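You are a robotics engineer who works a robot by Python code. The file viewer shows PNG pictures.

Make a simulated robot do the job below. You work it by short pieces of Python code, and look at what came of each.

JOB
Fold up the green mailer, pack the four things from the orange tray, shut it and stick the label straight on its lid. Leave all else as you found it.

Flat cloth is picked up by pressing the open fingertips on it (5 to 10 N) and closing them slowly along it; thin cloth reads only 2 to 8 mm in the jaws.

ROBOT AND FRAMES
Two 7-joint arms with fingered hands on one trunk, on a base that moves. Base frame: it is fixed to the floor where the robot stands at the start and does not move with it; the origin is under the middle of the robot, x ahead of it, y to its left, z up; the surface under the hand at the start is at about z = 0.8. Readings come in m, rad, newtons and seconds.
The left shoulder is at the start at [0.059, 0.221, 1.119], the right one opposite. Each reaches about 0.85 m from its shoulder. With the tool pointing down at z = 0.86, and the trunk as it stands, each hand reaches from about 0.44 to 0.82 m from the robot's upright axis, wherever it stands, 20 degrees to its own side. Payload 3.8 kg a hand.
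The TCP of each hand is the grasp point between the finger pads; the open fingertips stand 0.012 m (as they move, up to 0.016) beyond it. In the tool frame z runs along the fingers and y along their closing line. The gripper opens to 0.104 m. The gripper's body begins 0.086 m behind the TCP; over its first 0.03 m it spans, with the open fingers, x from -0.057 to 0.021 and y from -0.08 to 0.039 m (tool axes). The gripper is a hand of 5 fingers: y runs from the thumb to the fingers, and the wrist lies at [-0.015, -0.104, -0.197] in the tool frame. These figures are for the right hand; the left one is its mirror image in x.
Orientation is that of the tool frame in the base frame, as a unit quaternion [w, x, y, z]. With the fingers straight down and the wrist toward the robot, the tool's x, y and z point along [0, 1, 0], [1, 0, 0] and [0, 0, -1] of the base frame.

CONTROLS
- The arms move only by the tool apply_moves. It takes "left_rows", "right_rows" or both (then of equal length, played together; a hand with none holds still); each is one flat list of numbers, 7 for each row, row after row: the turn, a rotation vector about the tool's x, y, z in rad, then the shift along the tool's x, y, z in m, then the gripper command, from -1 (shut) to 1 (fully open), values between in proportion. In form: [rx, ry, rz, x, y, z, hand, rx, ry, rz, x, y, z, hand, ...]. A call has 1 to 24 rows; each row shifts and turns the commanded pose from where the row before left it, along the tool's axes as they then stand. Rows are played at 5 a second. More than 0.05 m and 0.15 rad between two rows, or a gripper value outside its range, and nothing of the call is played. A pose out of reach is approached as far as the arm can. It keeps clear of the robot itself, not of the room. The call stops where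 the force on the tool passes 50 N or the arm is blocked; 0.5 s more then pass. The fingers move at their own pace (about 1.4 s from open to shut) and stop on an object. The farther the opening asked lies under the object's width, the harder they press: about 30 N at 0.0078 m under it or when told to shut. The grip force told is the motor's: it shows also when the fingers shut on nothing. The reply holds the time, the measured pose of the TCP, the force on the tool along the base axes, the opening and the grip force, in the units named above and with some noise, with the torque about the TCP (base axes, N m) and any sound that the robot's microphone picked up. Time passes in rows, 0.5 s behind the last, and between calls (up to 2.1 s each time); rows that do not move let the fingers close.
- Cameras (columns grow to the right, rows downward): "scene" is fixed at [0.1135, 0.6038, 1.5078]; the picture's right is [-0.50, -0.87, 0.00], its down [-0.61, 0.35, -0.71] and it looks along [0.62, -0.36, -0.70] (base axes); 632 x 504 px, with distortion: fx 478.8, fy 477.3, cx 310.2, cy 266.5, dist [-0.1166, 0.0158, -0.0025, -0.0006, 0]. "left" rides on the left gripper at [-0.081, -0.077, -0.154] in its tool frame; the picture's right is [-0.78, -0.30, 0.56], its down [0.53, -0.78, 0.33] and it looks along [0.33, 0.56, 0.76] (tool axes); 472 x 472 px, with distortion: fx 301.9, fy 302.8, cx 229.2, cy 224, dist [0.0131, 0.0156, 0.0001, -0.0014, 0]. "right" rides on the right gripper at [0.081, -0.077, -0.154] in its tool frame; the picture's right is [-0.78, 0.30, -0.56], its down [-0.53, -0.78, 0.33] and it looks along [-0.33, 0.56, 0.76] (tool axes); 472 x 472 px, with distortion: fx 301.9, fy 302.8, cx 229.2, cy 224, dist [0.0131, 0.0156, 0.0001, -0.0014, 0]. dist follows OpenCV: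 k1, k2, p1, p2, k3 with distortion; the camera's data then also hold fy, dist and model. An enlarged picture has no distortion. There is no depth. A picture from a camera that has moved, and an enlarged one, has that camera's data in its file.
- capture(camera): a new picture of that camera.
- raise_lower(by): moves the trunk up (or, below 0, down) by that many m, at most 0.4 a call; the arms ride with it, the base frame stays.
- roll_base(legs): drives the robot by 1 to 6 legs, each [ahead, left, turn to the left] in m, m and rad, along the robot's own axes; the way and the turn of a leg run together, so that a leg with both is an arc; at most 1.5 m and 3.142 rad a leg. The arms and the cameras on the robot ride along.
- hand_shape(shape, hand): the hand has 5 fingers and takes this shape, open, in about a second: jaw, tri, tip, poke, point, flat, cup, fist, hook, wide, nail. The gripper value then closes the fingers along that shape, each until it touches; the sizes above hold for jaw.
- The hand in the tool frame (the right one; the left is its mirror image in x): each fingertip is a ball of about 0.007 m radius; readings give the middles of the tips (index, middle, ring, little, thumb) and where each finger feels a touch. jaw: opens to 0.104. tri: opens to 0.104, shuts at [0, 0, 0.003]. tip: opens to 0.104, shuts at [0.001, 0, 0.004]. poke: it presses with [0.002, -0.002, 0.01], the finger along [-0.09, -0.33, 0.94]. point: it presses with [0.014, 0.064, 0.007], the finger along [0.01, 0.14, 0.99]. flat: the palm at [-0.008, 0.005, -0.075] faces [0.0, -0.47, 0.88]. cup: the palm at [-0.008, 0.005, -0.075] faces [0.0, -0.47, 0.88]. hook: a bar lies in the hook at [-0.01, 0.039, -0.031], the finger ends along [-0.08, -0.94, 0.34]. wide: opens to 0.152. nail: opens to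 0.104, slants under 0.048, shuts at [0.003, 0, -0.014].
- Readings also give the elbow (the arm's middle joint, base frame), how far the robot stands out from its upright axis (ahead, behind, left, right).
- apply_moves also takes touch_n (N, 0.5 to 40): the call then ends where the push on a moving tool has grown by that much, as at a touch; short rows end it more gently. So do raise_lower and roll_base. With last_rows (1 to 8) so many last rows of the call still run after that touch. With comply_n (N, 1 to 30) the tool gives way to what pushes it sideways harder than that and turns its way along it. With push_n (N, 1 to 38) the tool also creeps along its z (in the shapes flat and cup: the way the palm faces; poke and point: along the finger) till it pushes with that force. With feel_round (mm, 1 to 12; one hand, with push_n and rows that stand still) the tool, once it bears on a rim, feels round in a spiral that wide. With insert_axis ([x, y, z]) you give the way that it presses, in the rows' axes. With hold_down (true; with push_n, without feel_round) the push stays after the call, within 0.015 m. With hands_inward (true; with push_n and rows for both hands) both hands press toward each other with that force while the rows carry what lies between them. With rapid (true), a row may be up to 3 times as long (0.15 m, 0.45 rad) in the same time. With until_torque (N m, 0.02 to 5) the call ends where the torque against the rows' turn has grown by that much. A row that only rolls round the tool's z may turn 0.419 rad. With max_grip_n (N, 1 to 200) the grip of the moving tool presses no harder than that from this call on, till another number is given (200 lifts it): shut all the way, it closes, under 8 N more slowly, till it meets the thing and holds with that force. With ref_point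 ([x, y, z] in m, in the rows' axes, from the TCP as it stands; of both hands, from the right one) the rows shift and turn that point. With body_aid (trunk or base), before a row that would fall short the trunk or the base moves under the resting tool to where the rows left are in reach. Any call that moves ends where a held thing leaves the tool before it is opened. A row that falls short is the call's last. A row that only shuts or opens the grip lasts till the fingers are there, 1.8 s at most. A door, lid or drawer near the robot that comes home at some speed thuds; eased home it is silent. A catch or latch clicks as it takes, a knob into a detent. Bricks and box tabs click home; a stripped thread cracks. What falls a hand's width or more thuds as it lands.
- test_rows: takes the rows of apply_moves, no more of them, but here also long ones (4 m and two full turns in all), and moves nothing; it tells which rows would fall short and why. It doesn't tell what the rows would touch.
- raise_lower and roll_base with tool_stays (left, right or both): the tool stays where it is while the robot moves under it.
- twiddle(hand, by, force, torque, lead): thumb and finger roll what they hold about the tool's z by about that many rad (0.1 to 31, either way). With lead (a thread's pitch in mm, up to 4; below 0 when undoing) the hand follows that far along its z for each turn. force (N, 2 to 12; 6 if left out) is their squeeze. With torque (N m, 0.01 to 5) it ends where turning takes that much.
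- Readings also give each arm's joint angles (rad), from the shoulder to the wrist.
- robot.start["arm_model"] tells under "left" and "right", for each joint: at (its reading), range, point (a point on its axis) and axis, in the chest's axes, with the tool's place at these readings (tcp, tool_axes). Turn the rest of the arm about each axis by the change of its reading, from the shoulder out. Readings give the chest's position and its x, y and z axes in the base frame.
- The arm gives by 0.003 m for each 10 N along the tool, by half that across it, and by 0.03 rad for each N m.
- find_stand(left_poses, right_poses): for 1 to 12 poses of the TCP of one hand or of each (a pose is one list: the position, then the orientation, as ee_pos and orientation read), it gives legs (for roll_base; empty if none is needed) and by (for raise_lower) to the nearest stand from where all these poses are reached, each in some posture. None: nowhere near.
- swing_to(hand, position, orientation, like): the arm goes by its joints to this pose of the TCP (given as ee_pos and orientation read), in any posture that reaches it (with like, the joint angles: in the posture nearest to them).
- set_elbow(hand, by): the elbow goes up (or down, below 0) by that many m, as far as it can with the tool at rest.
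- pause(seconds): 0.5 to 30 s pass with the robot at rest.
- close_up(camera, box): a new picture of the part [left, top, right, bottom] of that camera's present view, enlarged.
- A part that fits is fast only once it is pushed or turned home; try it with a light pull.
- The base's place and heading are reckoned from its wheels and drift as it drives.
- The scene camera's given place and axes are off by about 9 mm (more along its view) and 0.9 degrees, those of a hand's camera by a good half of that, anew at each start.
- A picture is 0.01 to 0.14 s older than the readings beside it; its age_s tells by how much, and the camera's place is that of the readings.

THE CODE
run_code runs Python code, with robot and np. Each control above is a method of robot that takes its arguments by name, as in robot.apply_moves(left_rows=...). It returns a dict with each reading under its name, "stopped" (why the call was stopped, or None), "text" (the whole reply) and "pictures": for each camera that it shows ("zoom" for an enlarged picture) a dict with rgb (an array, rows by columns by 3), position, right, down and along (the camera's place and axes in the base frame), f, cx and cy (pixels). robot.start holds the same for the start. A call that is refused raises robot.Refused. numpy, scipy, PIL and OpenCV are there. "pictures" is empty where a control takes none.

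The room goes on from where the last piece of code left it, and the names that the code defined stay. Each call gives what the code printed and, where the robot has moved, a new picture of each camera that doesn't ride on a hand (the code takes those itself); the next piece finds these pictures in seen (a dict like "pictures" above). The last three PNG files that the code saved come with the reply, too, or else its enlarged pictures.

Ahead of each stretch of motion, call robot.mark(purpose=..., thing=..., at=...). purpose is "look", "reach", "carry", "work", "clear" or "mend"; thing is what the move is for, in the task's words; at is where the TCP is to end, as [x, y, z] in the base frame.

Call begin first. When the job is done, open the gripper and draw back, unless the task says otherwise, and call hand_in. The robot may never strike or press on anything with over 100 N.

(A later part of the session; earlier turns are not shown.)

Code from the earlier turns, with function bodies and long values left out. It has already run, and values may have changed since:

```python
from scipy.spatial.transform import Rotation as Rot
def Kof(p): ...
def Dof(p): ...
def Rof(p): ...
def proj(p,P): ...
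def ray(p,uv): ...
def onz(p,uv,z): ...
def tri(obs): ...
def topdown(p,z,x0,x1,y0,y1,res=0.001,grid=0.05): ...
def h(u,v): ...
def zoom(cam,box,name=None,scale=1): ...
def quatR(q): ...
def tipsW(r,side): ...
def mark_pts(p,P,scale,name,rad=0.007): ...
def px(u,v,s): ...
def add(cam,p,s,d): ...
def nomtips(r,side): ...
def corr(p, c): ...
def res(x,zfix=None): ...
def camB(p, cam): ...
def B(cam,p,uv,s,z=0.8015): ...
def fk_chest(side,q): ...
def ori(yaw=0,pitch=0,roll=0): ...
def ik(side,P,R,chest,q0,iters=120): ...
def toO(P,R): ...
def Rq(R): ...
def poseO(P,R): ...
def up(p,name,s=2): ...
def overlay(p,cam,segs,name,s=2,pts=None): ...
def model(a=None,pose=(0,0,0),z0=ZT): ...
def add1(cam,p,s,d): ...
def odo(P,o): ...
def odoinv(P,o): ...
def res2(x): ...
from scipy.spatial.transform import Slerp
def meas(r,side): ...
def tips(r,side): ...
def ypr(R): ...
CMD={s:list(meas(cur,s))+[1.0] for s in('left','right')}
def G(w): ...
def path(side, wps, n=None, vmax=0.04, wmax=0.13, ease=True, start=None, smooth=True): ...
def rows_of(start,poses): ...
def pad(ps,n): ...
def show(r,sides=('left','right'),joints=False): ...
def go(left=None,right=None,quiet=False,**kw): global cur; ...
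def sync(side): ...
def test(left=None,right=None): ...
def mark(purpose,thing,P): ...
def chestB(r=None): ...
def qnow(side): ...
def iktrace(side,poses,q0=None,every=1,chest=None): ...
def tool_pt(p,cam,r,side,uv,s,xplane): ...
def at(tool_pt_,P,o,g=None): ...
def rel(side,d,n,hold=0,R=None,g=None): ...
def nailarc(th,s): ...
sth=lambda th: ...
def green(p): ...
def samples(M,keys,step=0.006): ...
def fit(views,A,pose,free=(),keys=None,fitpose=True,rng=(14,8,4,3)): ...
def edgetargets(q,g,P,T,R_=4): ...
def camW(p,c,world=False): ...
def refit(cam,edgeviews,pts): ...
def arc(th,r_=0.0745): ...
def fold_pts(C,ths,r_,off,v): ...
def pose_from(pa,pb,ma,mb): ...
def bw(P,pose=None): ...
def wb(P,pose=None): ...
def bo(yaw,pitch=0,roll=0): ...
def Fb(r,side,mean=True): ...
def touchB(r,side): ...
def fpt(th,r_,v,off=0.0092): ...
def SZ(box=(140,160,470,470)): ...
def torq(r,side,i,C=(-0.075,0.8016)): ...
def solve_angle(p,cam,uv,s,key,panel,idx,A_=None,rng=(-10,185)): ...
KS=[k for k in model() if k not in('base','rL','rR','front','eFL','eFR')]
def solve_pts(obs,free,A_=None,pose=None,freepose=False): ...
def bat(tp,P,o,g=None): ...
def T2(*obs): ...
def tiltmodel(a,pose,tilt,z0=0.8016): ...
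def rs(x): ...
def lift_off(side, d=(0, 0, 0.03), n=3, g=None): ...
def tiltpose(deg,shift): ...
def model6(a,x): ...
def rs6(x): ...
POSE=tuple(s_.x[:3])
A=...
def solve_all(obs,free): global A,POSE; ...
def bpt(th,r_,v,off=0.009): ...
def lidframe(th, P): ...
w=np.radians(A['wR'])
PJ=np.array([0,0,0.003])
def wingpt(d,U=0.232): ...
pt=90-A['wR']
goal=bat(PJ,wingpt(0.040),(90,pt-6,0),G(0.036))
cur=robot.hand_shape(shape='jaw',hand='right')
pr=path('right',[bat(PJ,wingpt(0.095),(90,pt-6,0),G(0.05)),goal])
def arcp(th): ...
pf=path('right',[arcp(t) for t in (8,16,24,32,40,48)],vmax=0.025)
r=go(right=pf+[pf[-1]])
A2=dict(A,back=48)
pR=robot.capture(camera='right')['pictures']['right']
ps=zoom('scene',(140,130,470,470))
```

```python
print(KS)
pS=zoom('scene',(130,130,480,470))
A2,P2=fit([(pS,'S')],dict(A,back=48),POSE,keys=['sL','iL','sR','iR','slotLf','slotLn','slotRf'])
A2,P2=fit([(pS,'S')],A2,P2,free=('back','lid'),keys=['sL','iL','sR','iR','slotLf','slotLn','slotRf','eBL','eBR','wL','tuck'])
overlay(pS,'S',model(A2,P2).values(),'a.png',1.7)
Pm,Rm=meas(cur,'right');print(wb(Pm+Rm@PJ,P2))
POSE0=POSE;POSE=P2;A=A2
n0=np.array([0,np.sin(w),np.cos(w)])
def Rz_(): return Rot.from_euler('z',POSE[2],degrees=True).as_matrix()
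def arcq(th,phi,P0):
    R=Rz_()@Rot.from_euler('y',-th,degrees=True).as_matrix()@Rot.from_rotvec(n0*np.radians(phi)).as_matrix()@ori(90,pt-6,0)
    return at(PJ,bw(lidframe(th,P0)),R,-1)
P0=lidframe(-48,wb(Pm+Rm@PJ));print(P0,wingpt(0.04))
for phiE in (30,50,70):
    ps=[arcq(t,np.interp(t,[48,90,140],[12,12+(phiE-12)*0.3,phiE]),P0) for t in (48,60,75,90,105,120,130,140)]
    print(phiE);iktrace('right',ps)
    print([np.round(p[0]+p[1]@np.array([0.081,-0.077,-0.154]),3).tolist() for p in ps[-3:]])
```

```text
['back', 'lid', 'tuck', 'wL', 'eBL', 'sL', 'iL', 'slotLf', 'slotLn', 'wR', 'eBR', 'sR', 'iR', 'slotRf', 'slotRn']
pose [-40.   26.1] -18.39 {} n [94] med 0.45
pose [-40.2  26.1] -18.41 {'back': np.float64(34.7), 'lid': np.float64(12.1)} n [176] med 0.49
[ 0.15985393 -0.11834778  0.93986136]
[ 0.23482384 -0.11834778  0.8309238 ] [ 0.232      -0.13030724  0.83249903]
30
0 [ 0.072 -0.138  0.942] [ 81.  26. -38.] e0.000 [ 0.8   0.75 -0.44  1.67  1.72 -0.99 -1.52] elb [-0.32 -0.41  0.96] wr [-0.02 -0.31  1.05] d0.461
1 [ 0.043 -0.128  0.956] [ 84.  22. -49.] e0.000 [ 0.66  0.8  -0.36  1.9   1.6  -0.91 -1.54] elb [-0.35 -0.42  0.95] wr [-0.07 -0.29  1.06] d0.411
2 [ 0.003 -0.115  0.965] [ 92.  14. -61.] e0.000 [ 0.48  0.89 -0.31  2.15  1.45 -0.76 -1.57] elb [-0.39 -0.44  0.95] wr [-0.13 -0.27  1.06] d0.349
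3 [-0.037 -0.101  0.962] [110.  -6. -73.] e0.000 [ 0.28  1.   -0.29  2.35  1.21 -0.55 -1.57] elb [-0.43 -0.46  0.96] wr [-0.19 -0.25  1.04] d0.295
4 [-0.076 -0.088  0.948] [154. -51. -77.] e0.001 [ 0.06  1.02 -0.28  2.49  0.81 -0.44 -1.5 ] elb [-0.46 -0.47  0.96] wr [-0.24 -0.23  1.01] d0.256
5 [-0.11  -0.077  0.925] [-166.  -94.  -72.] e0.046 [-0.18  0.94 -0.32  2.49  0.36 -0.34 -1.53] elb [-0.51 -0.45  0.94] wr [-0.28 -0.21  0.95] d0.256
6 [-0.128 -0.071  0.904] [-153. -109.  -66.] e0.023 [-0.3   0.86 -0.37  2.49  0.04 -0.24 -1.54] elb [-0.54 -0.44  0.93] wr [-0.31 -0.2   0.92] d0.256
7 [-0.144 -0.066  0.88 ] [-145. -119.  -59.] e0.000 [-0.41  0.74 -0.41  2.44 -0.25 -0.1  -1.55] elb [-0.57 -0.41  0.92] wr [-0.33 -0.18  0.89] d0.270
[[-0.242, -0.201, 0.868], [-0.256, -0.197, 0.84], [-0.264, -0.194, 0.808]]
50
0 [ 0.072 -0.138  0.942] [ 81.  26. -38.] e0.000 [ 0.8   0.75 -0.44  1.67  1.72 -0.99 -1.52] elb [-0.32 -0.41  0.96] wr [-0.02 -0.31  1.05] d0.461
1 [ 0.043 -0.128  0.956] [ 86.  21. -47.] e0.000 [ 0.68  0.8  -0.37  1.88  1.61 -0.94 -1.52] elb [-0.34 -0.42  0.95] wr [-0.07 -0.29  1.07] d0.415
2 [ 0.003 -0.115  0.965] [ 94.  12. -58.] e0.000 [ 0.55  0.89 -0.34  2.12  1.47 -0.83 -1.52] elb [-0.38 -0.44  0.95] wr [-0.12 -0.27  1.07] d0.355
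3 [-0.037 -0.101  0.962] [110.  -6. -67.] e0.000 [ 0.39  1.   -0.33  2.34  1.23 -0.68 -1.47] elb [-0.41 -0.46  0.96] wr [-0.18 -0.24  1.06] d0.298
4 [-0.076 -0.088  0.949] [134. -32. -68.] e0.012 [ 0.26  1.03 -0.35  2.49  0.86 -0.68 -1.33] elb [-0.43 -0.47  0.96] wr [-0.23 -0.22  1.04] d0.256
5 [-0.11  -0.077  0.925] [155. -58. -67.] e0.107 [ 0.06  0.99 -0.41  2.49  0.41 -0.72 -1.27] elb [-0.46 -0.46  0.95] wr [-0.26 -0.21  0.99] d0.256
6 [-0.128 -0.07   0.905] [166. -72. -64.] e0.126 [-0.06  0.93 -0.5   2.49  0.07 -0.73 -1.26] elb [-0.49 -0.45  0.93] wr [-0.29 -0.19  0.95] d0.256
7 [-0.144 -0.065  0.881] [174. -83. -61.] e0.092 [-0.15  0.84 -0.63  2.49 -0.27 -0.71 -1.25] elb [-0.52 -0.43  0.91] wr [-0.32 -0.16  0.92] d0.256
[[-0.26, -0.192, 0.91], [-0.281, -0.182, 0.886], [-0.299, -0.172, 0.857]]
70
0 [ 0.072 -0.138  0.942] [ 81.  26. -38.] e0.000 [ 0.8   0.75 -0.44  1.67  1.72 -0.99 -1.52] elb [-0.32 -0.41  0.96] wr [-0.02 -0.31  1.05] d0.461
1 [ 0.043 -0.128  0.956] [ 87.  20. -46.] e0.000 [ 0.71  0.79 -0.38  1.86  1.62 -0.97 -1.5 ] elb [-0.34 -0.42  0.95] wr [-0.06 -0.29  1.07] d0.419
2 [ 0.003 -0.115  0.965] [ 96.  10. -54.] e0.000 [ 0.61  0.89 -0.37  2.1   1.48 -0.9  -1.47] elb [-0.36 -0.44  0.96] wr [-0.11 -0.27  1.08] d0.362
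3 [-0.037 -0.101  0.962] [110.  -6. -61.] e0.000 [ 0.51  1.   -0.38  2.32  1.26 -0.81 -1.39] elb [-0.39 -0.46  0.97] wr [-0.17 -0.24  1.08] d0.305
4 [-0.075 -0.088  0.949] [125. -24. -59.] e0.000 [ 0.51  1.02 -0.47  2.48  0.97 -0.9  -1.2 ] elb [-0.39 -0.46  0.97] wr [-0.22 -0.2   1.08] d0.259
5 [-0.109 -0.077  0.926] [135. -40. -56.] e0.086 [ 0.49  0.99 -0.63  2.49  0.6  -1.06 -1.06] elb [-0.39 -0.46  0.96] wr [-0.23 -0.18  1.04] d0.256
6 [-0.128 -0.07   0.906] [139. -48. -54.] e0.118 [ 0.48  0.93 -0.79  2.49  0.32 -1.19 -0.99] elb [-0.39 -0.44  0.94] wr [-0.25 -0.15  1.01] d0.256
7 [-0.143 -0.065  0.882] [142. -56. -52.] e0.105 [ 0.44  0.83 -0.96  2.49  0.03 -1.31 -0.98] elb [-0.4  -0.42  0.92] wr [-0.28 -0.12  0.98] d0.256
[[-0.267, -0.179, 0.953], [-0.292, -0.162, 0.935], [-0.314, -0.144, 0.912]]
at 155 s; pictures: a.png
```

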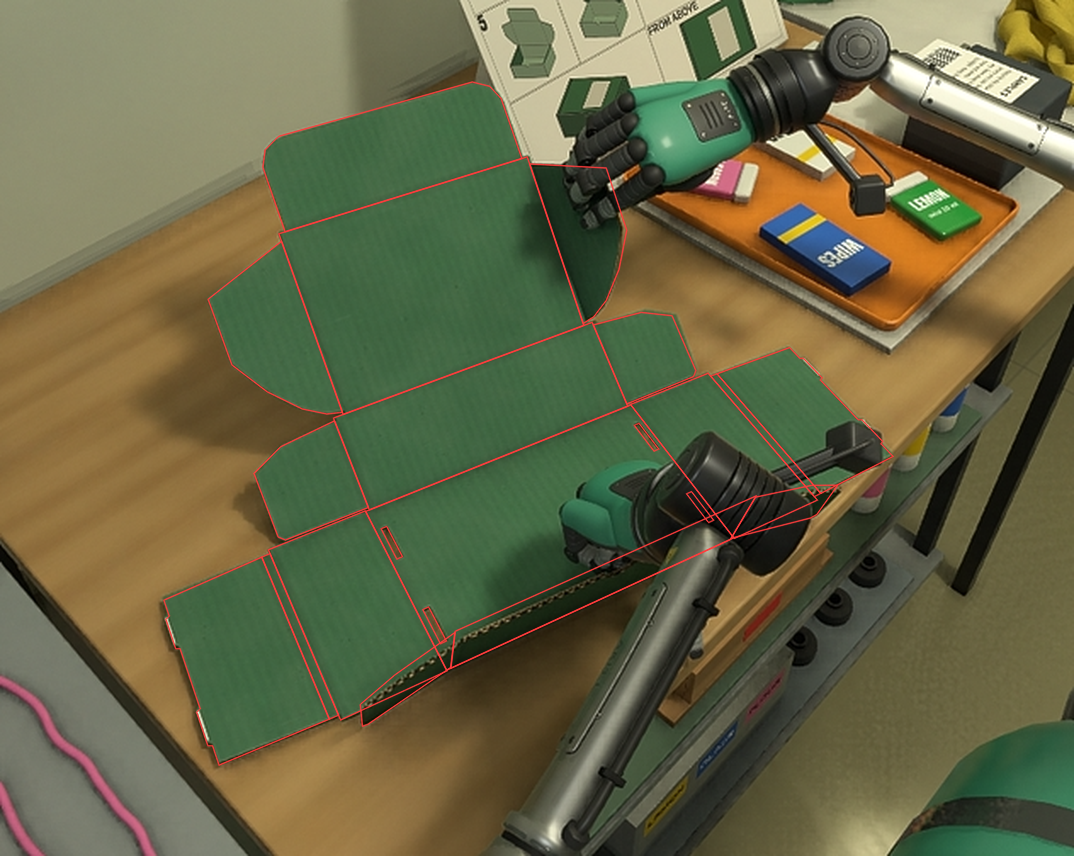

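```python
P0=np.array([0.2345,-0.120,0.831])
def arcm(th):
    q=arcq(th,np.interp(th,[48,105],[12,42]),P0)
    R2=bo(90,pt-6,-th*0.66)
    k=np.interp(th,[48,70],[0,0.6])
    R=Slerp([0,1],Rot.from_matrix([R2,q[1]]))(k).as_matrix()
    return at(PJ,bw(lidframe(th,P0)),R,-1)
pf=path('right',[arcm(t) for t in (58,68,78,88,98,106)],vmax=0.03)
test(None,pf);iktrace('right',pf,every=3)
```

```text
every row is in reach
right fingertips at the last pose, as now bent (base frame): [[0.559, 0.239, 0.941], [0.563, 0.245, 0.956], [0.567, 0.25, 0.974], [0.562, 0.246, 0.992], [0.566, 0.231, 0.948]]
0 [ 0.062 -0.137  0.946] [ 74.  32. -34.] e0.000 [ 0.72  0.77 -0.39  1.74  1.73 -0.92 -1.42] elb [-0.34 -0.42  0.95] wr [-0.04 -0.31  1.05] d0.446
3 [ 0.004 -0.117  0.965] [ 86.  19. -51.] e0.000 [ 0.54  0.83 -0.28  2.09  1.49 -0.9  -1.43] elb [-0.37 -0.43  0.94] wr [-0.11 -0.27  1.07] d0.365
6 [-0.069 -0.092  0.952] [106.  -4. -64.] e0.000 [ 0.27  0.98 -0.27  2.45  1.08 -0.72 -1.32] elb [-0.43 -0.46  0.95] wr [-0.21 -0.23  1.05] d0.268
7 [-0.078 -0.089  0.948] [110.  -9. -66.] e0.000 [ 0.22  1.   -0.28  2.49  0.98 -0.69 -1.3 ] elb [-0.44 -0.46  0.96] wr [-0.23 -0.22  1.05] d0.256
at 155 s; pictures: scene
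```

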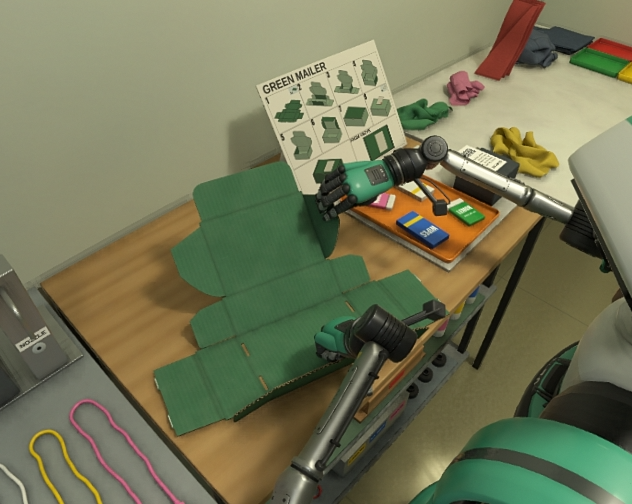

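```python
pf=path('right',[arcm(t) for t in (58,68,78,88,96,103)],vmax=0.03)
r=go(right=pf+[pf[-1]],max_grip_n=14);show(r,['left'])
print(touchB(r,'right'),Fb(r,'right'))
pS=zoom('scene',(110,90,480,470))
A2,P2=fit([(pS,'S')],dict(A,back=95,lid=6),POSE,keys=['sL','iL','sR','iR','slotLf','slotLn','slotRf'])
overlay(pS,'S',model(A2,P2).values(),'a.png',1.7)
pR=robot.capture(camera='right')['pictures']['right'];overlay(pR,'R',model(A2,P2).values(),'b.png',2,pts=tips(r,'right'))
```

```text
t 157.2 stopped: None
right P [-70.1 -88.8 953.5] ypr [108.2  -5.9 -65.2] dP [1.  2.8 2.3] F [ 2.1 -0.3  3. ] w 0.0 gf 13.9 
  | left_still pressing with: 22
  | left_touch: [[0.0011, 0.0627, 0.0048], -, -, -, -]
  | right_touch: [[0.0073, -0.0029, 0.0032], [-0.0113, -0.0032, 0.0011], [-0.0276, -0.0024, -0.0018], [-0.0424, -0.0019, -0.0128], [-0.0015, -0.0062, 0.0031]]
  | right joints allow a turn about the tool's z of: [1.571, -3.84]
t 157.2 stopped: None
left P [-128.7   18.7  810.9] ypr [-18.1  -3.6  -0.1] dP [  0.1  -1.3 -10.6] F [ 0.7 -0.4 21.3] w 0.1038 gf 0.1 
  | left_still pressing with: 22
  | left_touch: [[0.0011, 0.0627, 0.0048], -, -, -, -]
  | right_touch: [[0.0073, -0.0029, 0.0032], [-0.0113, -0.0032, 0.0011], [-0.0276, -0.0024, -0.0018], [-0.0424, -0.0019, -0.0128], [-0.0015, -0.0062, 0.0031]]
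  | right joints allow a turn about the tool's z of: [1.571, -3.84]
[[9.4, -121.3, 945.7], [14.2, -117.8, 963.4], [17.0, -114.4, 979.4], [13.1, -115.3, 997.4], [14.0, -121.9, 953.8]] [2.09 0.36 3.  ]
pose [-39.9  26.2] -18.39 {} n [76] med 0.47
at 157 s; pictures: scene, a.png, b.png
```

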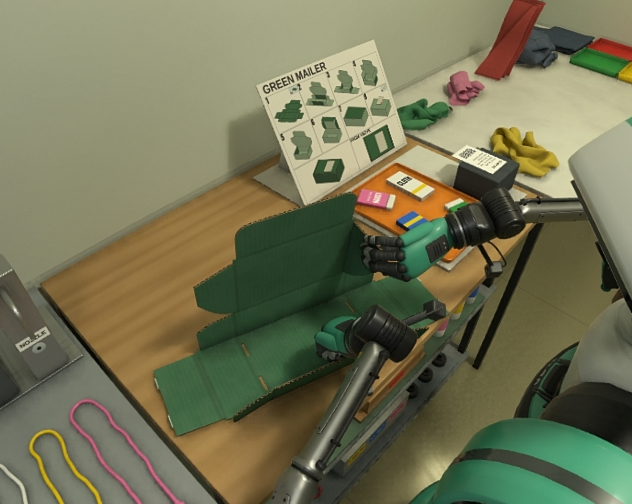

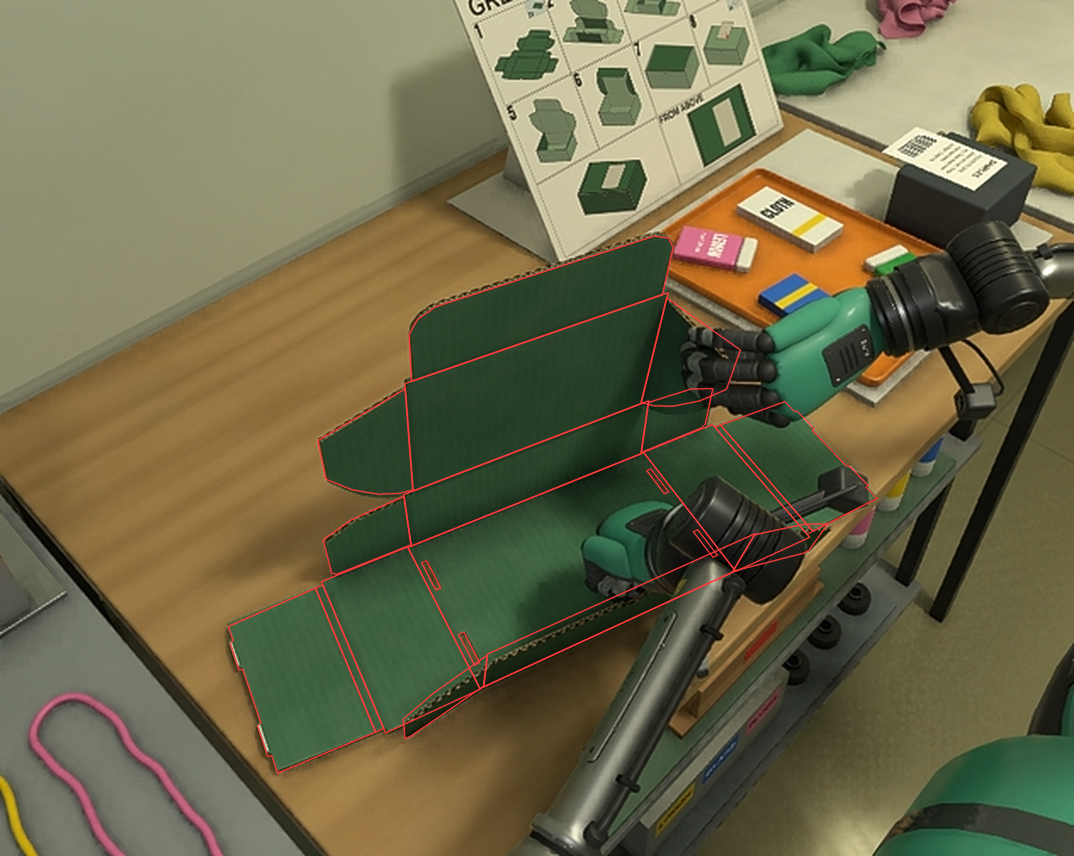

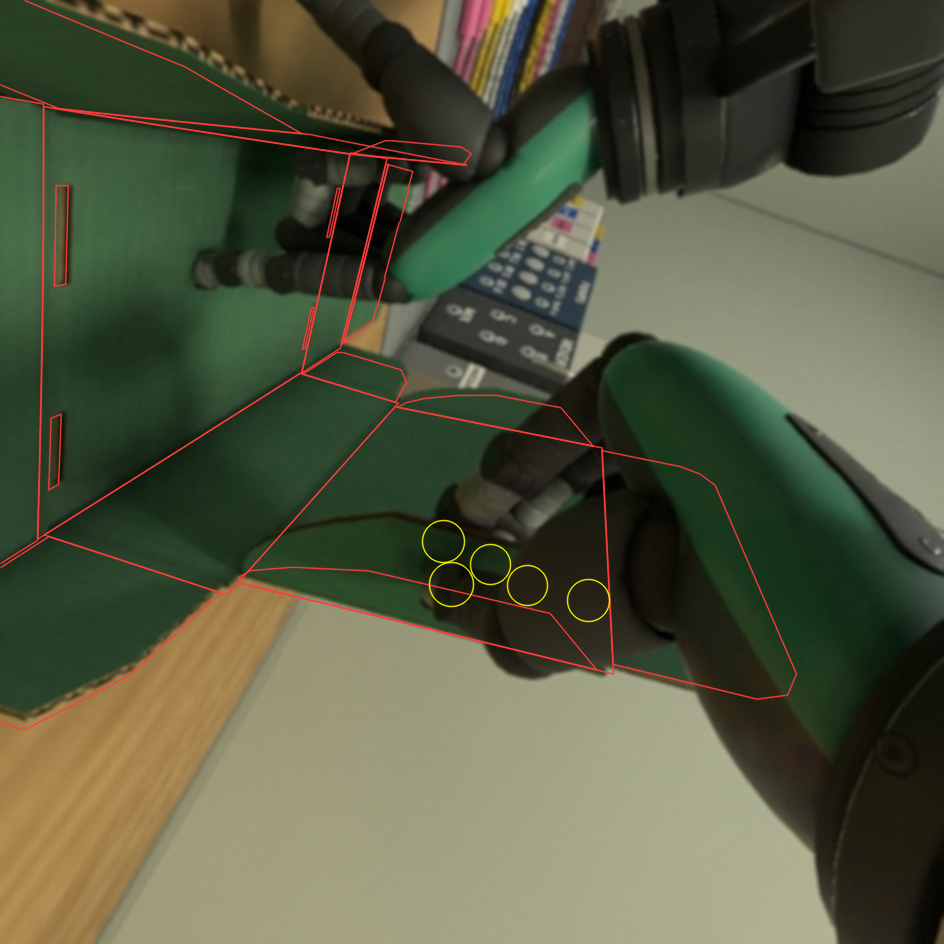

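```python
POSE=P2
goal=bat(PJ,(0.055,-0.215,0.925),(92,28,-15),G(0.05))
mark('clear','green mailer: lid wing',goal[0])
P_,R_,_=CMD['right']
pr=path('right',[(P_,R_,G(0.035)),bat(PJ,(0.010,-0.165,0.948),(112,10,-48),G(0.05)),goal])
r=go(right=pr,max_grip_n=200)
cur=robot.hand_shape(shape='point',hand='right');CMD['right'][2]=1.0
show(cur);print(cur['right_fingertips'])
pS=zoom('scene',(110,90,480,470))
A2,P2=fit([(pS,'S')],dict(A,back=45,lid=0),POSE,keys=['sL','iL','sR','iR','slotLf','slotLn','slotRf'])
A2,P2=fit([(pS,'S')],A2,P2,free=('back','lid'),keys=['sL','iL','sR','iR','slotLf','slotLn','slotRf','eBL','eBR','wL','tuck'])
overlay(pS,'S',model(A2,P2).values(),'a.png',1.7)
pR=robot.capture(camera='right')['pictures']['right'];overlay(pR,'R',model(A2,P2).values(),'b.png',2,pts=tips(cur,'right'))
```

```text
t 162.4 stopped: None
right P [ -53.8 -194.7  928.8] ypr [ 73.4  27.8 -14.9] dP [2.9 1.6 1.2] F [ 1.2  0.1 -1. ] w 0.0489 gf 0.2 
  | left_still pressing with: 22
  | left_touch: [[0.0001, 0.0612, 0.0053], -, -, -, -]
  | right joints allow a turn about the tool's z of: [1.396, -2.618]
t 164.0 stopped: None
left P [-128.5   18.6  810.8] ypr [-18.2  -3.4  -0. ] dP [  0.3  -1.3 -10.7] F [-1.1  0.4 22.4] w 0.1038 gf 0.0 
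right P [ -53.7 -194.6  928.7] ypr [ 73.4  27.8 -14.9] dP [2.9 1.7 1.1] F [ 1.2 -0.9  0.7] w 0.0 gf 0.1 
  | left_still pressing with: 22
  | left_touch: [[-0.0004, 0.0607, 0.0051], -, -, -, -]
[[0.0135, 0.065, -0.0011], [-0.0097, -0.0084, -0.0517], [-0.0243, -0.0089, -0.0589], [-0.0368, -0.0109, -0.0619], [0.0191, 0.0334, -0.0273]]
pose [-39.9  26.3] -18.41 {} n [89] med 0.49
pose [-39.8  26.4] -18.33 {'back': np.float64(27.3), 'lid': np.float64(-0.2)} n [187] med 0.08
at 164 s; pictures: scene, a.png, b.png
```

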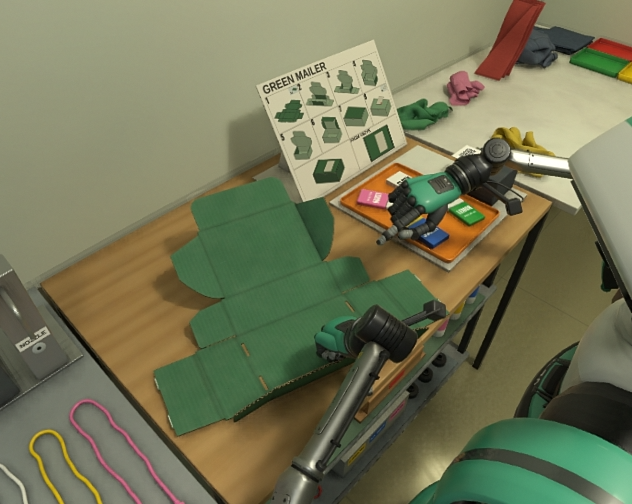

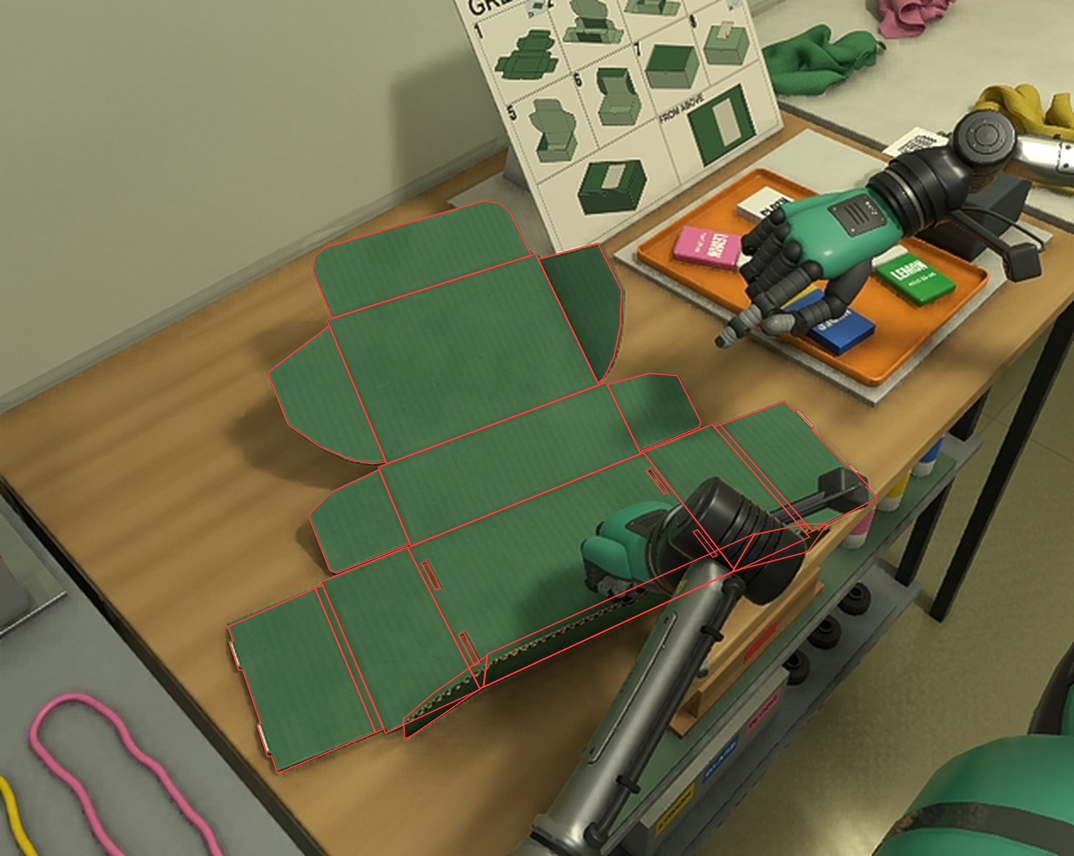

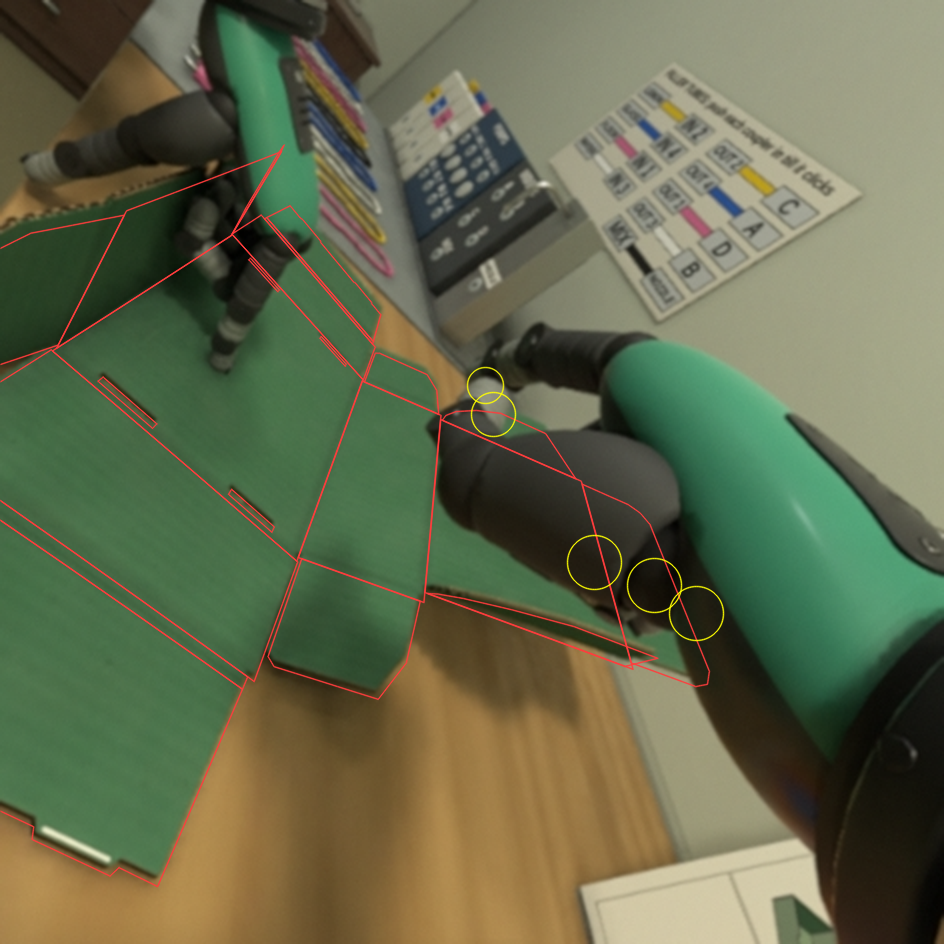

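```python
A=A2;POSE=P2
PI={'right':np.array([0.0135,0.065,-0.001]),'left':np.array([-0.0135,0.065,-0.001])}
sync('right')
Pm,Rm=meas(cur,'left');CMD['left']=[Pm-np.array([0,0,0.013]),Rm,1.0]
Z0=np.array([0,0,0.001])
gl=bat(Z0,(0,0.235,0.822),(0,0.5,0),1)
pl=path('left',[bat(Z0,(-0.076,-0.025,0.86),(0,-2,0),1),bat(Z0,(-0.066,0.04,0.90),(0,0,0),1),bat(Z0,(-0.025,0.16,0.90),(0,0,0),1),bat(Z0,(-0.002,0.228,0.86),(0,0.5,0),1),gl])
gr=bat(PI['right'],(0.203,-0.150,0.846),(90,35,0),1)
pr=path('right',[bat(PI['right'],(0.14,-0.185,0.90),(91,32,-7),1),bat(PI['right'],(0.195,-0.178,0.858),(90,35,0),1),gr],n=len(pl))
def fp(th,r_,v,o): return bat(PI['right'],bpt(th,r_,v),o,1)
pw=path('right',[bat(PI['right'],(0.203,-0.105,0.836),(90,35,0),1),bat(PI['right'],(0.198,-0.066,0.840),(90,35,0),1),fp(38,0.122,-0.058,(92,35,0)),fp(55,0.112,-0.058,(94,35,0)),fp(72,0.104,-0.058,(96,33,0)),fp(90,0.098,-0.058,(97,30,0)),fp(108,0.094,-0.058,(97,26,0)),fp(125,0.091,-0.058,(96,22,0)),fp(140,0.090,-0.058,(95,20,0))],start=pr[-1],vmax=0.025)
print(len(pl),len(pw))
test(pl,pr);test(None,pr+pw)
iktrace('right',pr+pw,every=3);iktrace('left',pl,every=3)
```

```text
12 14
every row is in reach
left fingertips at the last pose, as now bent (base frame): [[0.626, 0.593, 0.817], [0.563, 0.604, 0.868], [0.561, 0.62, 0.877], [0.56, 0.631, 0.884], [0.506, 0.596, 0.822]]
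right fingertips at the last pose, as now bent (base frame): [[0.758, 0.204, 0.846], [0.778, 0.113, 0.845], [0.794, 0.108, 0.851], [0.805, 0.105, 0.852], [0.753, 0.162, 0.849]]
every row is in reach
right fingertips at the last pose, as now bent (base frame): [[0.569, 0.301, 0.866], [0.597, 0.216, 0.888], [0.613, 0.213, 0.895], [0.625, 0.212, 0.897], [0.567, 0.261, 0.879]]
0 [-0.047 -0.2    0.925] [ 73.  28. -14.] e0.000 [ 0.31  1.03 -0.06  1.97  1.93 -1.03 -1.17] elb [-0.42 -0.47  0.97] wr [-0.12 -0.37  1.05] d0.393
3 [-0.004 -0.234  0.897] [ 73.  30. -10.] e0.000 [ 0.46  0.77 -0.03  1.67  1.82 -1.29 -1.26] elb [-0.38 -0.42  0.93] wr [-0.07 -0.41  1.02] d0.461
6 [ 0.043 -0.252  0.86 ] [72. 32. -6.] e0.000 [ 0.67  0.68 -0.14  1.3   1.83 -1.38 -1.39] elb [-0.34 -0.4   0.93] wr [-0.01 -0.44  0.97] d0.530
9 [ 0.089 -0.257  0.817] [72. 35.  0.] e0.000 [ 0.93  0.54 -0.24  0.78  1.81 -1.46 -1.57] elb [-0.28 -0.36  0.95] wr [ 0.04 -0.45  0.92] d0.596
12 [ 0.105 -0.225  0.804] [72. 35.  0.] e0.000 [ 0.98  0.45 -0.24  0.69  1.75 -1.43 -1.6 ] elb [-0.26 -0.34  0.96] wr [ 0.06 -0.42  0.91] d0.603
15 [ 0.123 -0.159  0.8  ] [72. 35.  0.] e0.000 [ 1.    0.34 -0.25  0.7   1.68 -1.34 -1.57] elb [-0.25 -0.31  0.95] wr [ 0.07 -0.35  0.9 ] d0.603
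18 [ 0.087 -0.131  0.846] [75. 35.  0.] e0.000 [ 0.86  0.42 -0.3   1.1   1.72 -1.32 -1.34] elb [-0.28 -0.33  0.93] wr [ 0.05 -0.33  0.95] d0.560
21 [ 0.022 -0.112  0.866] [79. 30.  0.] e0.000 [ 0.73  0.58 -0.37  1.49  1.73 -1.26 -1.12] elb [-0.32 -0.37  0.92] wr [-0.   -0.3   0.99] d0.496
24 [-0.04  -0.097  0.849] [77. 21.  0.] e0.000 [ 0.61  0.74 -0.47  1.82  1.61 -1.14 -0.88] elb [-0.35 -0.41  0.93] wr [-0.06 -0.26  1.  ] d0.429
25 [-0.048 -0.095  0.843] [77. 20.  0.] e0.000 [ 0.59  0.75 -0.47  1.85  1.59 -1.12 -0.86] elb [-0.36 -0.41  0.93] wr [-0.07 -0.26  0.99] d0.422
0 [-0.128  0.019  0.815] [-18.  -3.  -0.] e0.000 [ 1.12  0.68 -1.34  2.25  0.55 -1.47  1.13] elb [-0.27  0.38  0.98] wr [-0.21  0.06  1.02] d0.322
3 [-0.1    0.066  0.896] [-18.  -1.   0.] e0.000 [ 1.57  0.9  -1.48  2.32  0.88 -1.33  1.16] elb [-0.27  0.43  1.09] wr [-0.19  0.11  1.09] d0.303
6 [-0.035  0.158  0.901] [-18.  -0.   0.] e0.000 [ 1.47  1.11 -1.34  2.16  1.02 -1.14  0.8 ] elb [-0.32  0.47  1.08] wr [-0.13  0.21  1.1 ] d0.345
9 [0.029 0.242 0.865] [-18.   0.   0.] e0.000 [ 1.32  1.15 -1.24  1.87  1.12 -0.96  0.46] elb [-0.34  0.48  1.07] wr [-0.07  0.29  1.06] d0.416
11 [0.034 0.249 0.823] [-18.   0.   0.] e0.000 [ 1.2   1.12 -1.21  1.81  1.06 -0.89  0.43] elb [-0.34  0.47  1.05] wr [-0.06  0.3   1.02] d0.430
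at 164 s; pictures: scene
```

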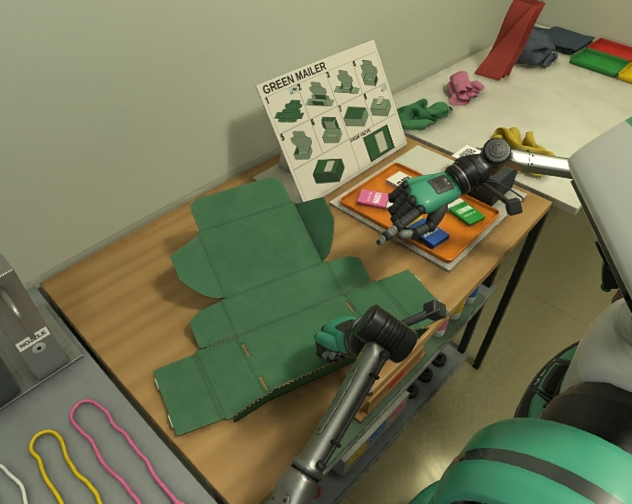

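```python
mark('reach','green mailer: hold side panel, index behind lid',gr[0])
r=go(pl,pr)
sync('left')
print(np.round([wb(t)*1000 for t in tips(r,'left')]))
pS=zoom('scene',(110,90,480,470))
A2,P2=fit([(pS,'S')],A,POSE,free=('back',),keys=['sL','iL','sR','iR','slotLf','slotLn','slotRf','slotRn','eBL','eBR','wL','tuck'])
overlay(pS,'S',model(A2,P2).values(),'a.png',1.7)
pL=robot.capture(camera='left')['pictures']['left'];overlay(pL,'L',model(A2,P2).values(),'b.png',2,pts=tips(cur,'left'))
pR=robot.capture(camera='right')['pictures']['right'];overlay(pR,'R',model(A2,P2).values(),'c.png',2,pts=tips(cur,'right'))
```

```text
t 167.7 stopped: None
left P [ 30.8 252.9 821.8] ypr [-18.2  -3.2   0.5] dP [-3.3  3.5 -1.2] F [ 0.7 -0.1  0.2] w 0.1037 gf 0.1 
right P [ 100.5 -234.   805.9] ypr [71.9 34.9 -0.2] dP [-1.5  0.2 -2. ] F [-0.1  0.1 -0.3] w 0.0 gf 0.0 
  | left joints allow a turn about the tool's z of: [2.094, -2.967]
  | right joints allow a turn about the tool's z of: [0.873, -0.175]
[[ 53. 237. 816.]
 [ -5. 246. 870.]
 [ -8. 262. 877.]
 [-11. 272. 885.]
 [-63. 237. 823.]]
pose [-42.1  27.5] -18.52 {'back': np.float64(27.6)} n [171] med 0.47
at 168 s; pictures: scene, a.png, b.png, c.png
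```

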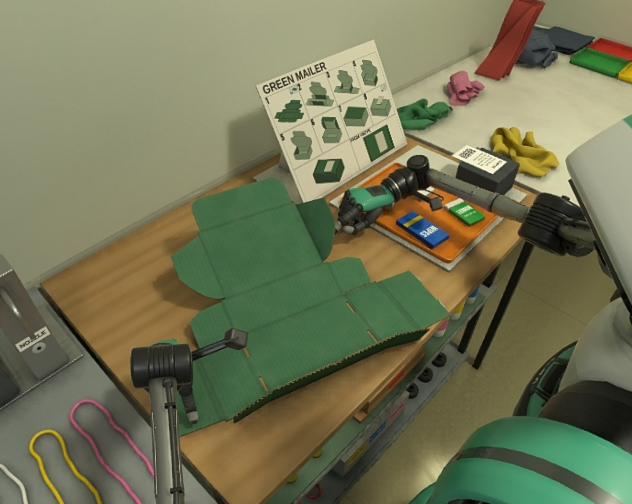

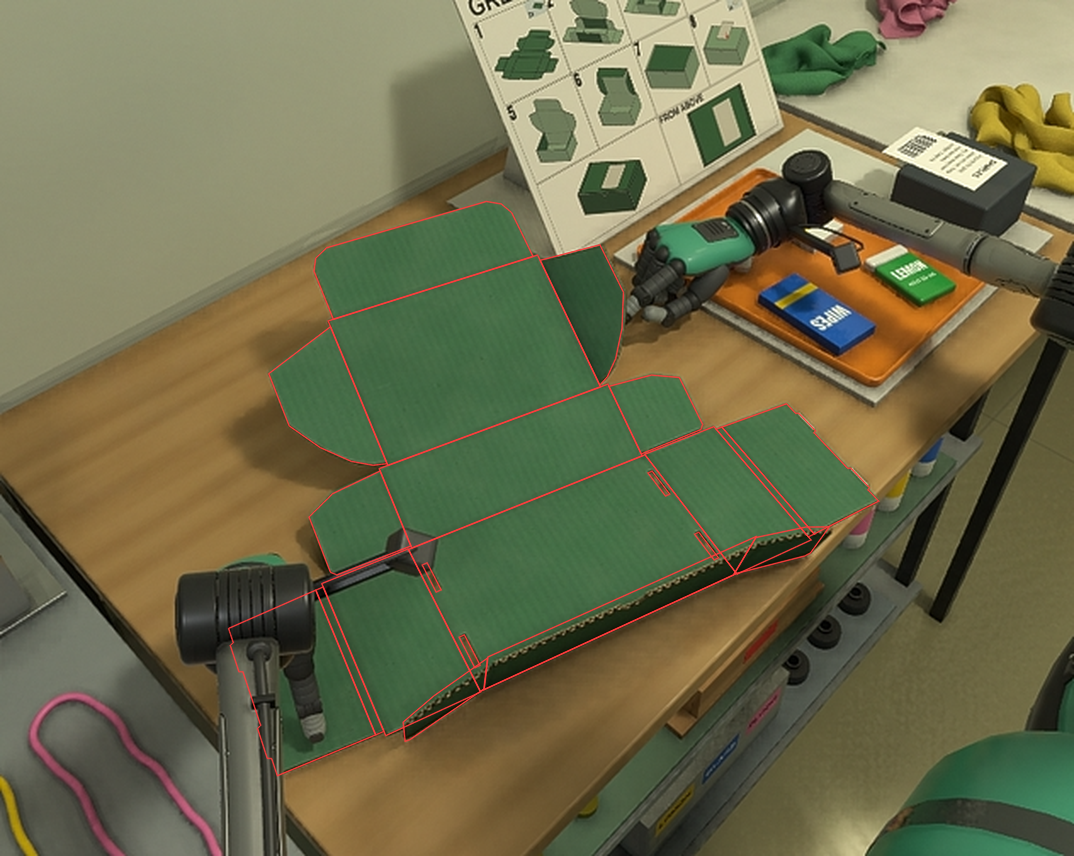

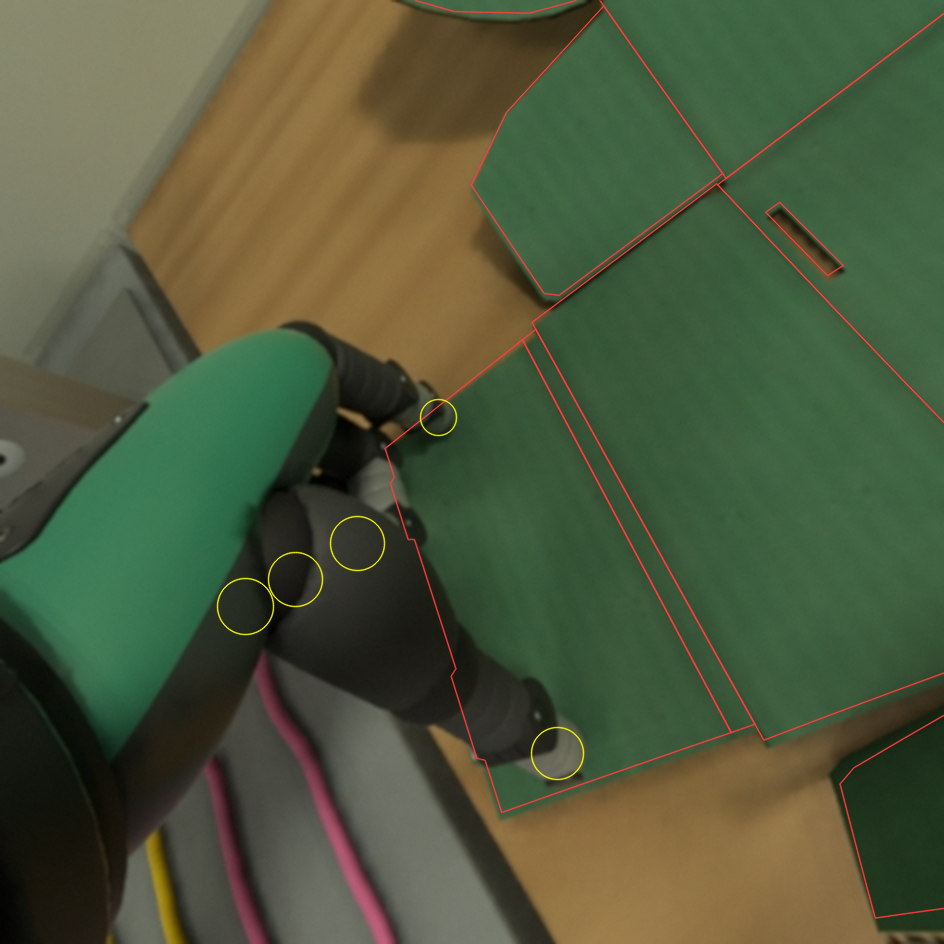

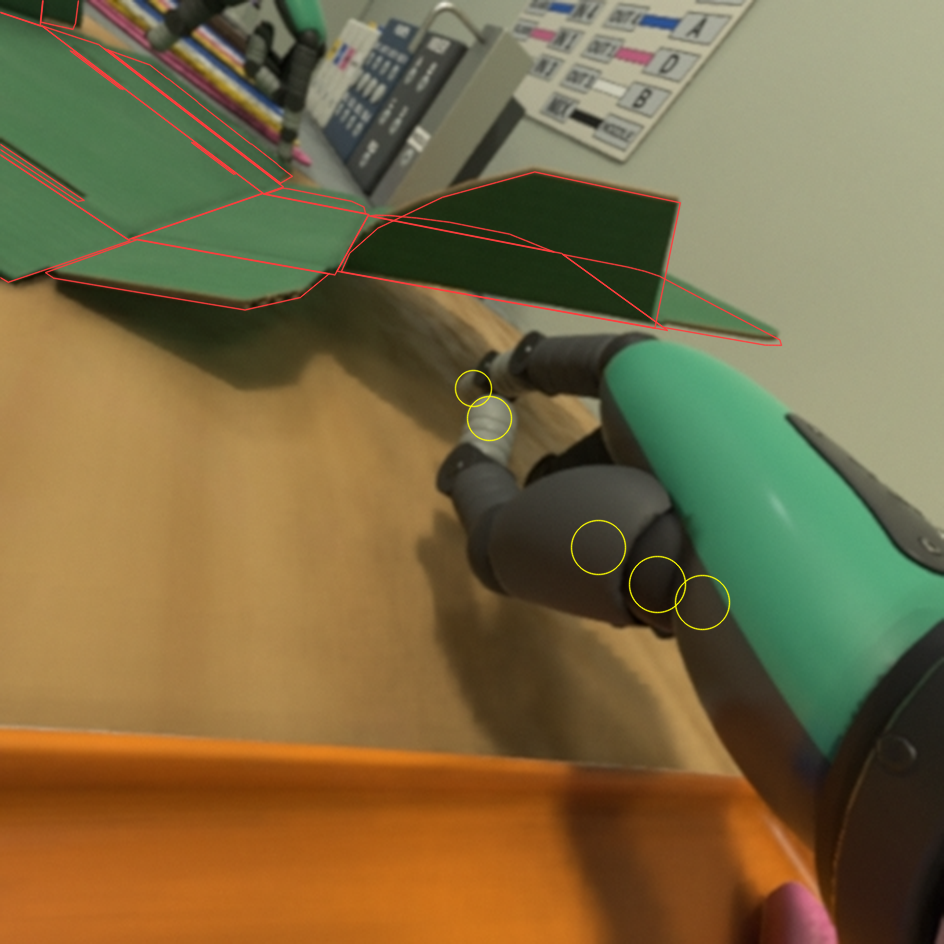

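```python
A=A2;POSE=P2
gl=bat(Z0,(-0.001,0.236,0.811),(0,0.5,0),1)
mark('work','green mailer: hold side panel down',gl[0])
pl=path('left',[gl],n=2,ease=False)
r=go(left=pl,quiet=True)
r=go(left=[pl[-1]]*3,push_n=28,hold_down=True)
print(touchB(r,'left'))
pw=path('right',[bat(PI['right'],(0.203,-0.105,0.838),(90,35,0),1),bat(PI['right'],(0.198,-0.066,0.841),(90,35,0),1),fp(38,0.122,-0.058,(92,35,0)),fp(55,0.112,-0.058,(94,35,0)),fp(72,0.104,-0.058,(96,33,0)),fp(90,0.098,-0.058,(97,30,0)),fp(108,0.094,-0.058,(97,26,0)),fp(120,0.092,-0.058,(96,22,0))],vmax=0.025)
mark('work','green mailer: back wall',fp(138,0.09,-0.058,(95,20,0))[0])
r=go(right=pw+[pw[-1]]);show(r,['left'])
print(touchB(r,'right'),Fb(r,'right'))
pS=zoom('scene',(110,90,480,470))
A2,P2=fit([(pS,'S')],dict(A,back=124),POSE,keys=['sL','iL','sR','iR','slotLf','slotLn'])
overlay(pS,'S',model(A2,P2).values(),'a.png',1.7)
pL=robot.capture(camera='left')['pictures']['left'];overlay(pL,'L',model(A2,P2).values(),'b.png',2,pts=tips(cur,'left'))
pR=robot.capture(camera='right')['pictures']['right'];overlay(pR,'R',model(A2,P2).values(),'c.png',2,pts=tips(cur,'right'))
```

```text
t 169.7 stopped: None
left P [ 34.1 248.7 810.1] ypr [-18.5   0.5  -0.3] dP [ 2.2 -2.9 -1.9] F [-0.2  1.2 22.8] w 0.1036 gf 0.0 
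  | left_mean force: [0.25, 0.26, 14.77]
  | left_still pressing with: 28
  | left_touch: [[0.0014, 0.058, 0.0075], -, -, -, [0.0013, -0.0615, 0.006]]
  | right_mean force: [0.12, 0.02, -0.03]
  | left joints allow a turn about the tool's z of: [2.793, -2.793]
[[60.0, 235.4, 803.1], None, None, None, [-59.5, 235.2, 803.6]]
t 173.0 stopped: None
right P [ -29.  -101.8  860.7] ypr [77.3 22.5 -0.3] dP [-3.6 -1.2  0.6] F [ 2.5 -1.6 -0.1] w 0.096 gf 0.1 
  | left_still pressing with: 28
  | left_touch: [[-0.0003, 0.0598, 0.0072], -, -, -, [0.0004, -0.0618, 0.0059]]
  | right_touch: [[0.0179, 0.0658, 0.0035], -, -, -, -]
  | right joints allow a turn about the tool's z of: [3.316, -2.443]
t 173.0 stopped: None
left P [ 35.  249.6 809.6] ypr [-18.5   0.5  -0.2] dP [ 3.  -2.  -2.4] F [ 1.8 -0.1 26.4] w 0.0956 gf 0.0 
  | left_still pressing with: 28
  | left_touch: [[-0.0003, 0.0598, 0.0072], -, -, -, [0.0004, -0.0618, 0.0059]]
  | right_touch: [[0.0179, 0.0658, 0.0035], -, -, -, -]
  | right joints allow a turn about the tool's z of: [3.316, -2.443]
[[29.2, -58.5, 882.5], None, None, None, None] [ 2.82 -0.71 -0.1 ]
pose [-43.1  27.7] -18.62 {} n [69] med 0.28
at 175 s; pictures: scene, a.png, b.png, c.png
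```

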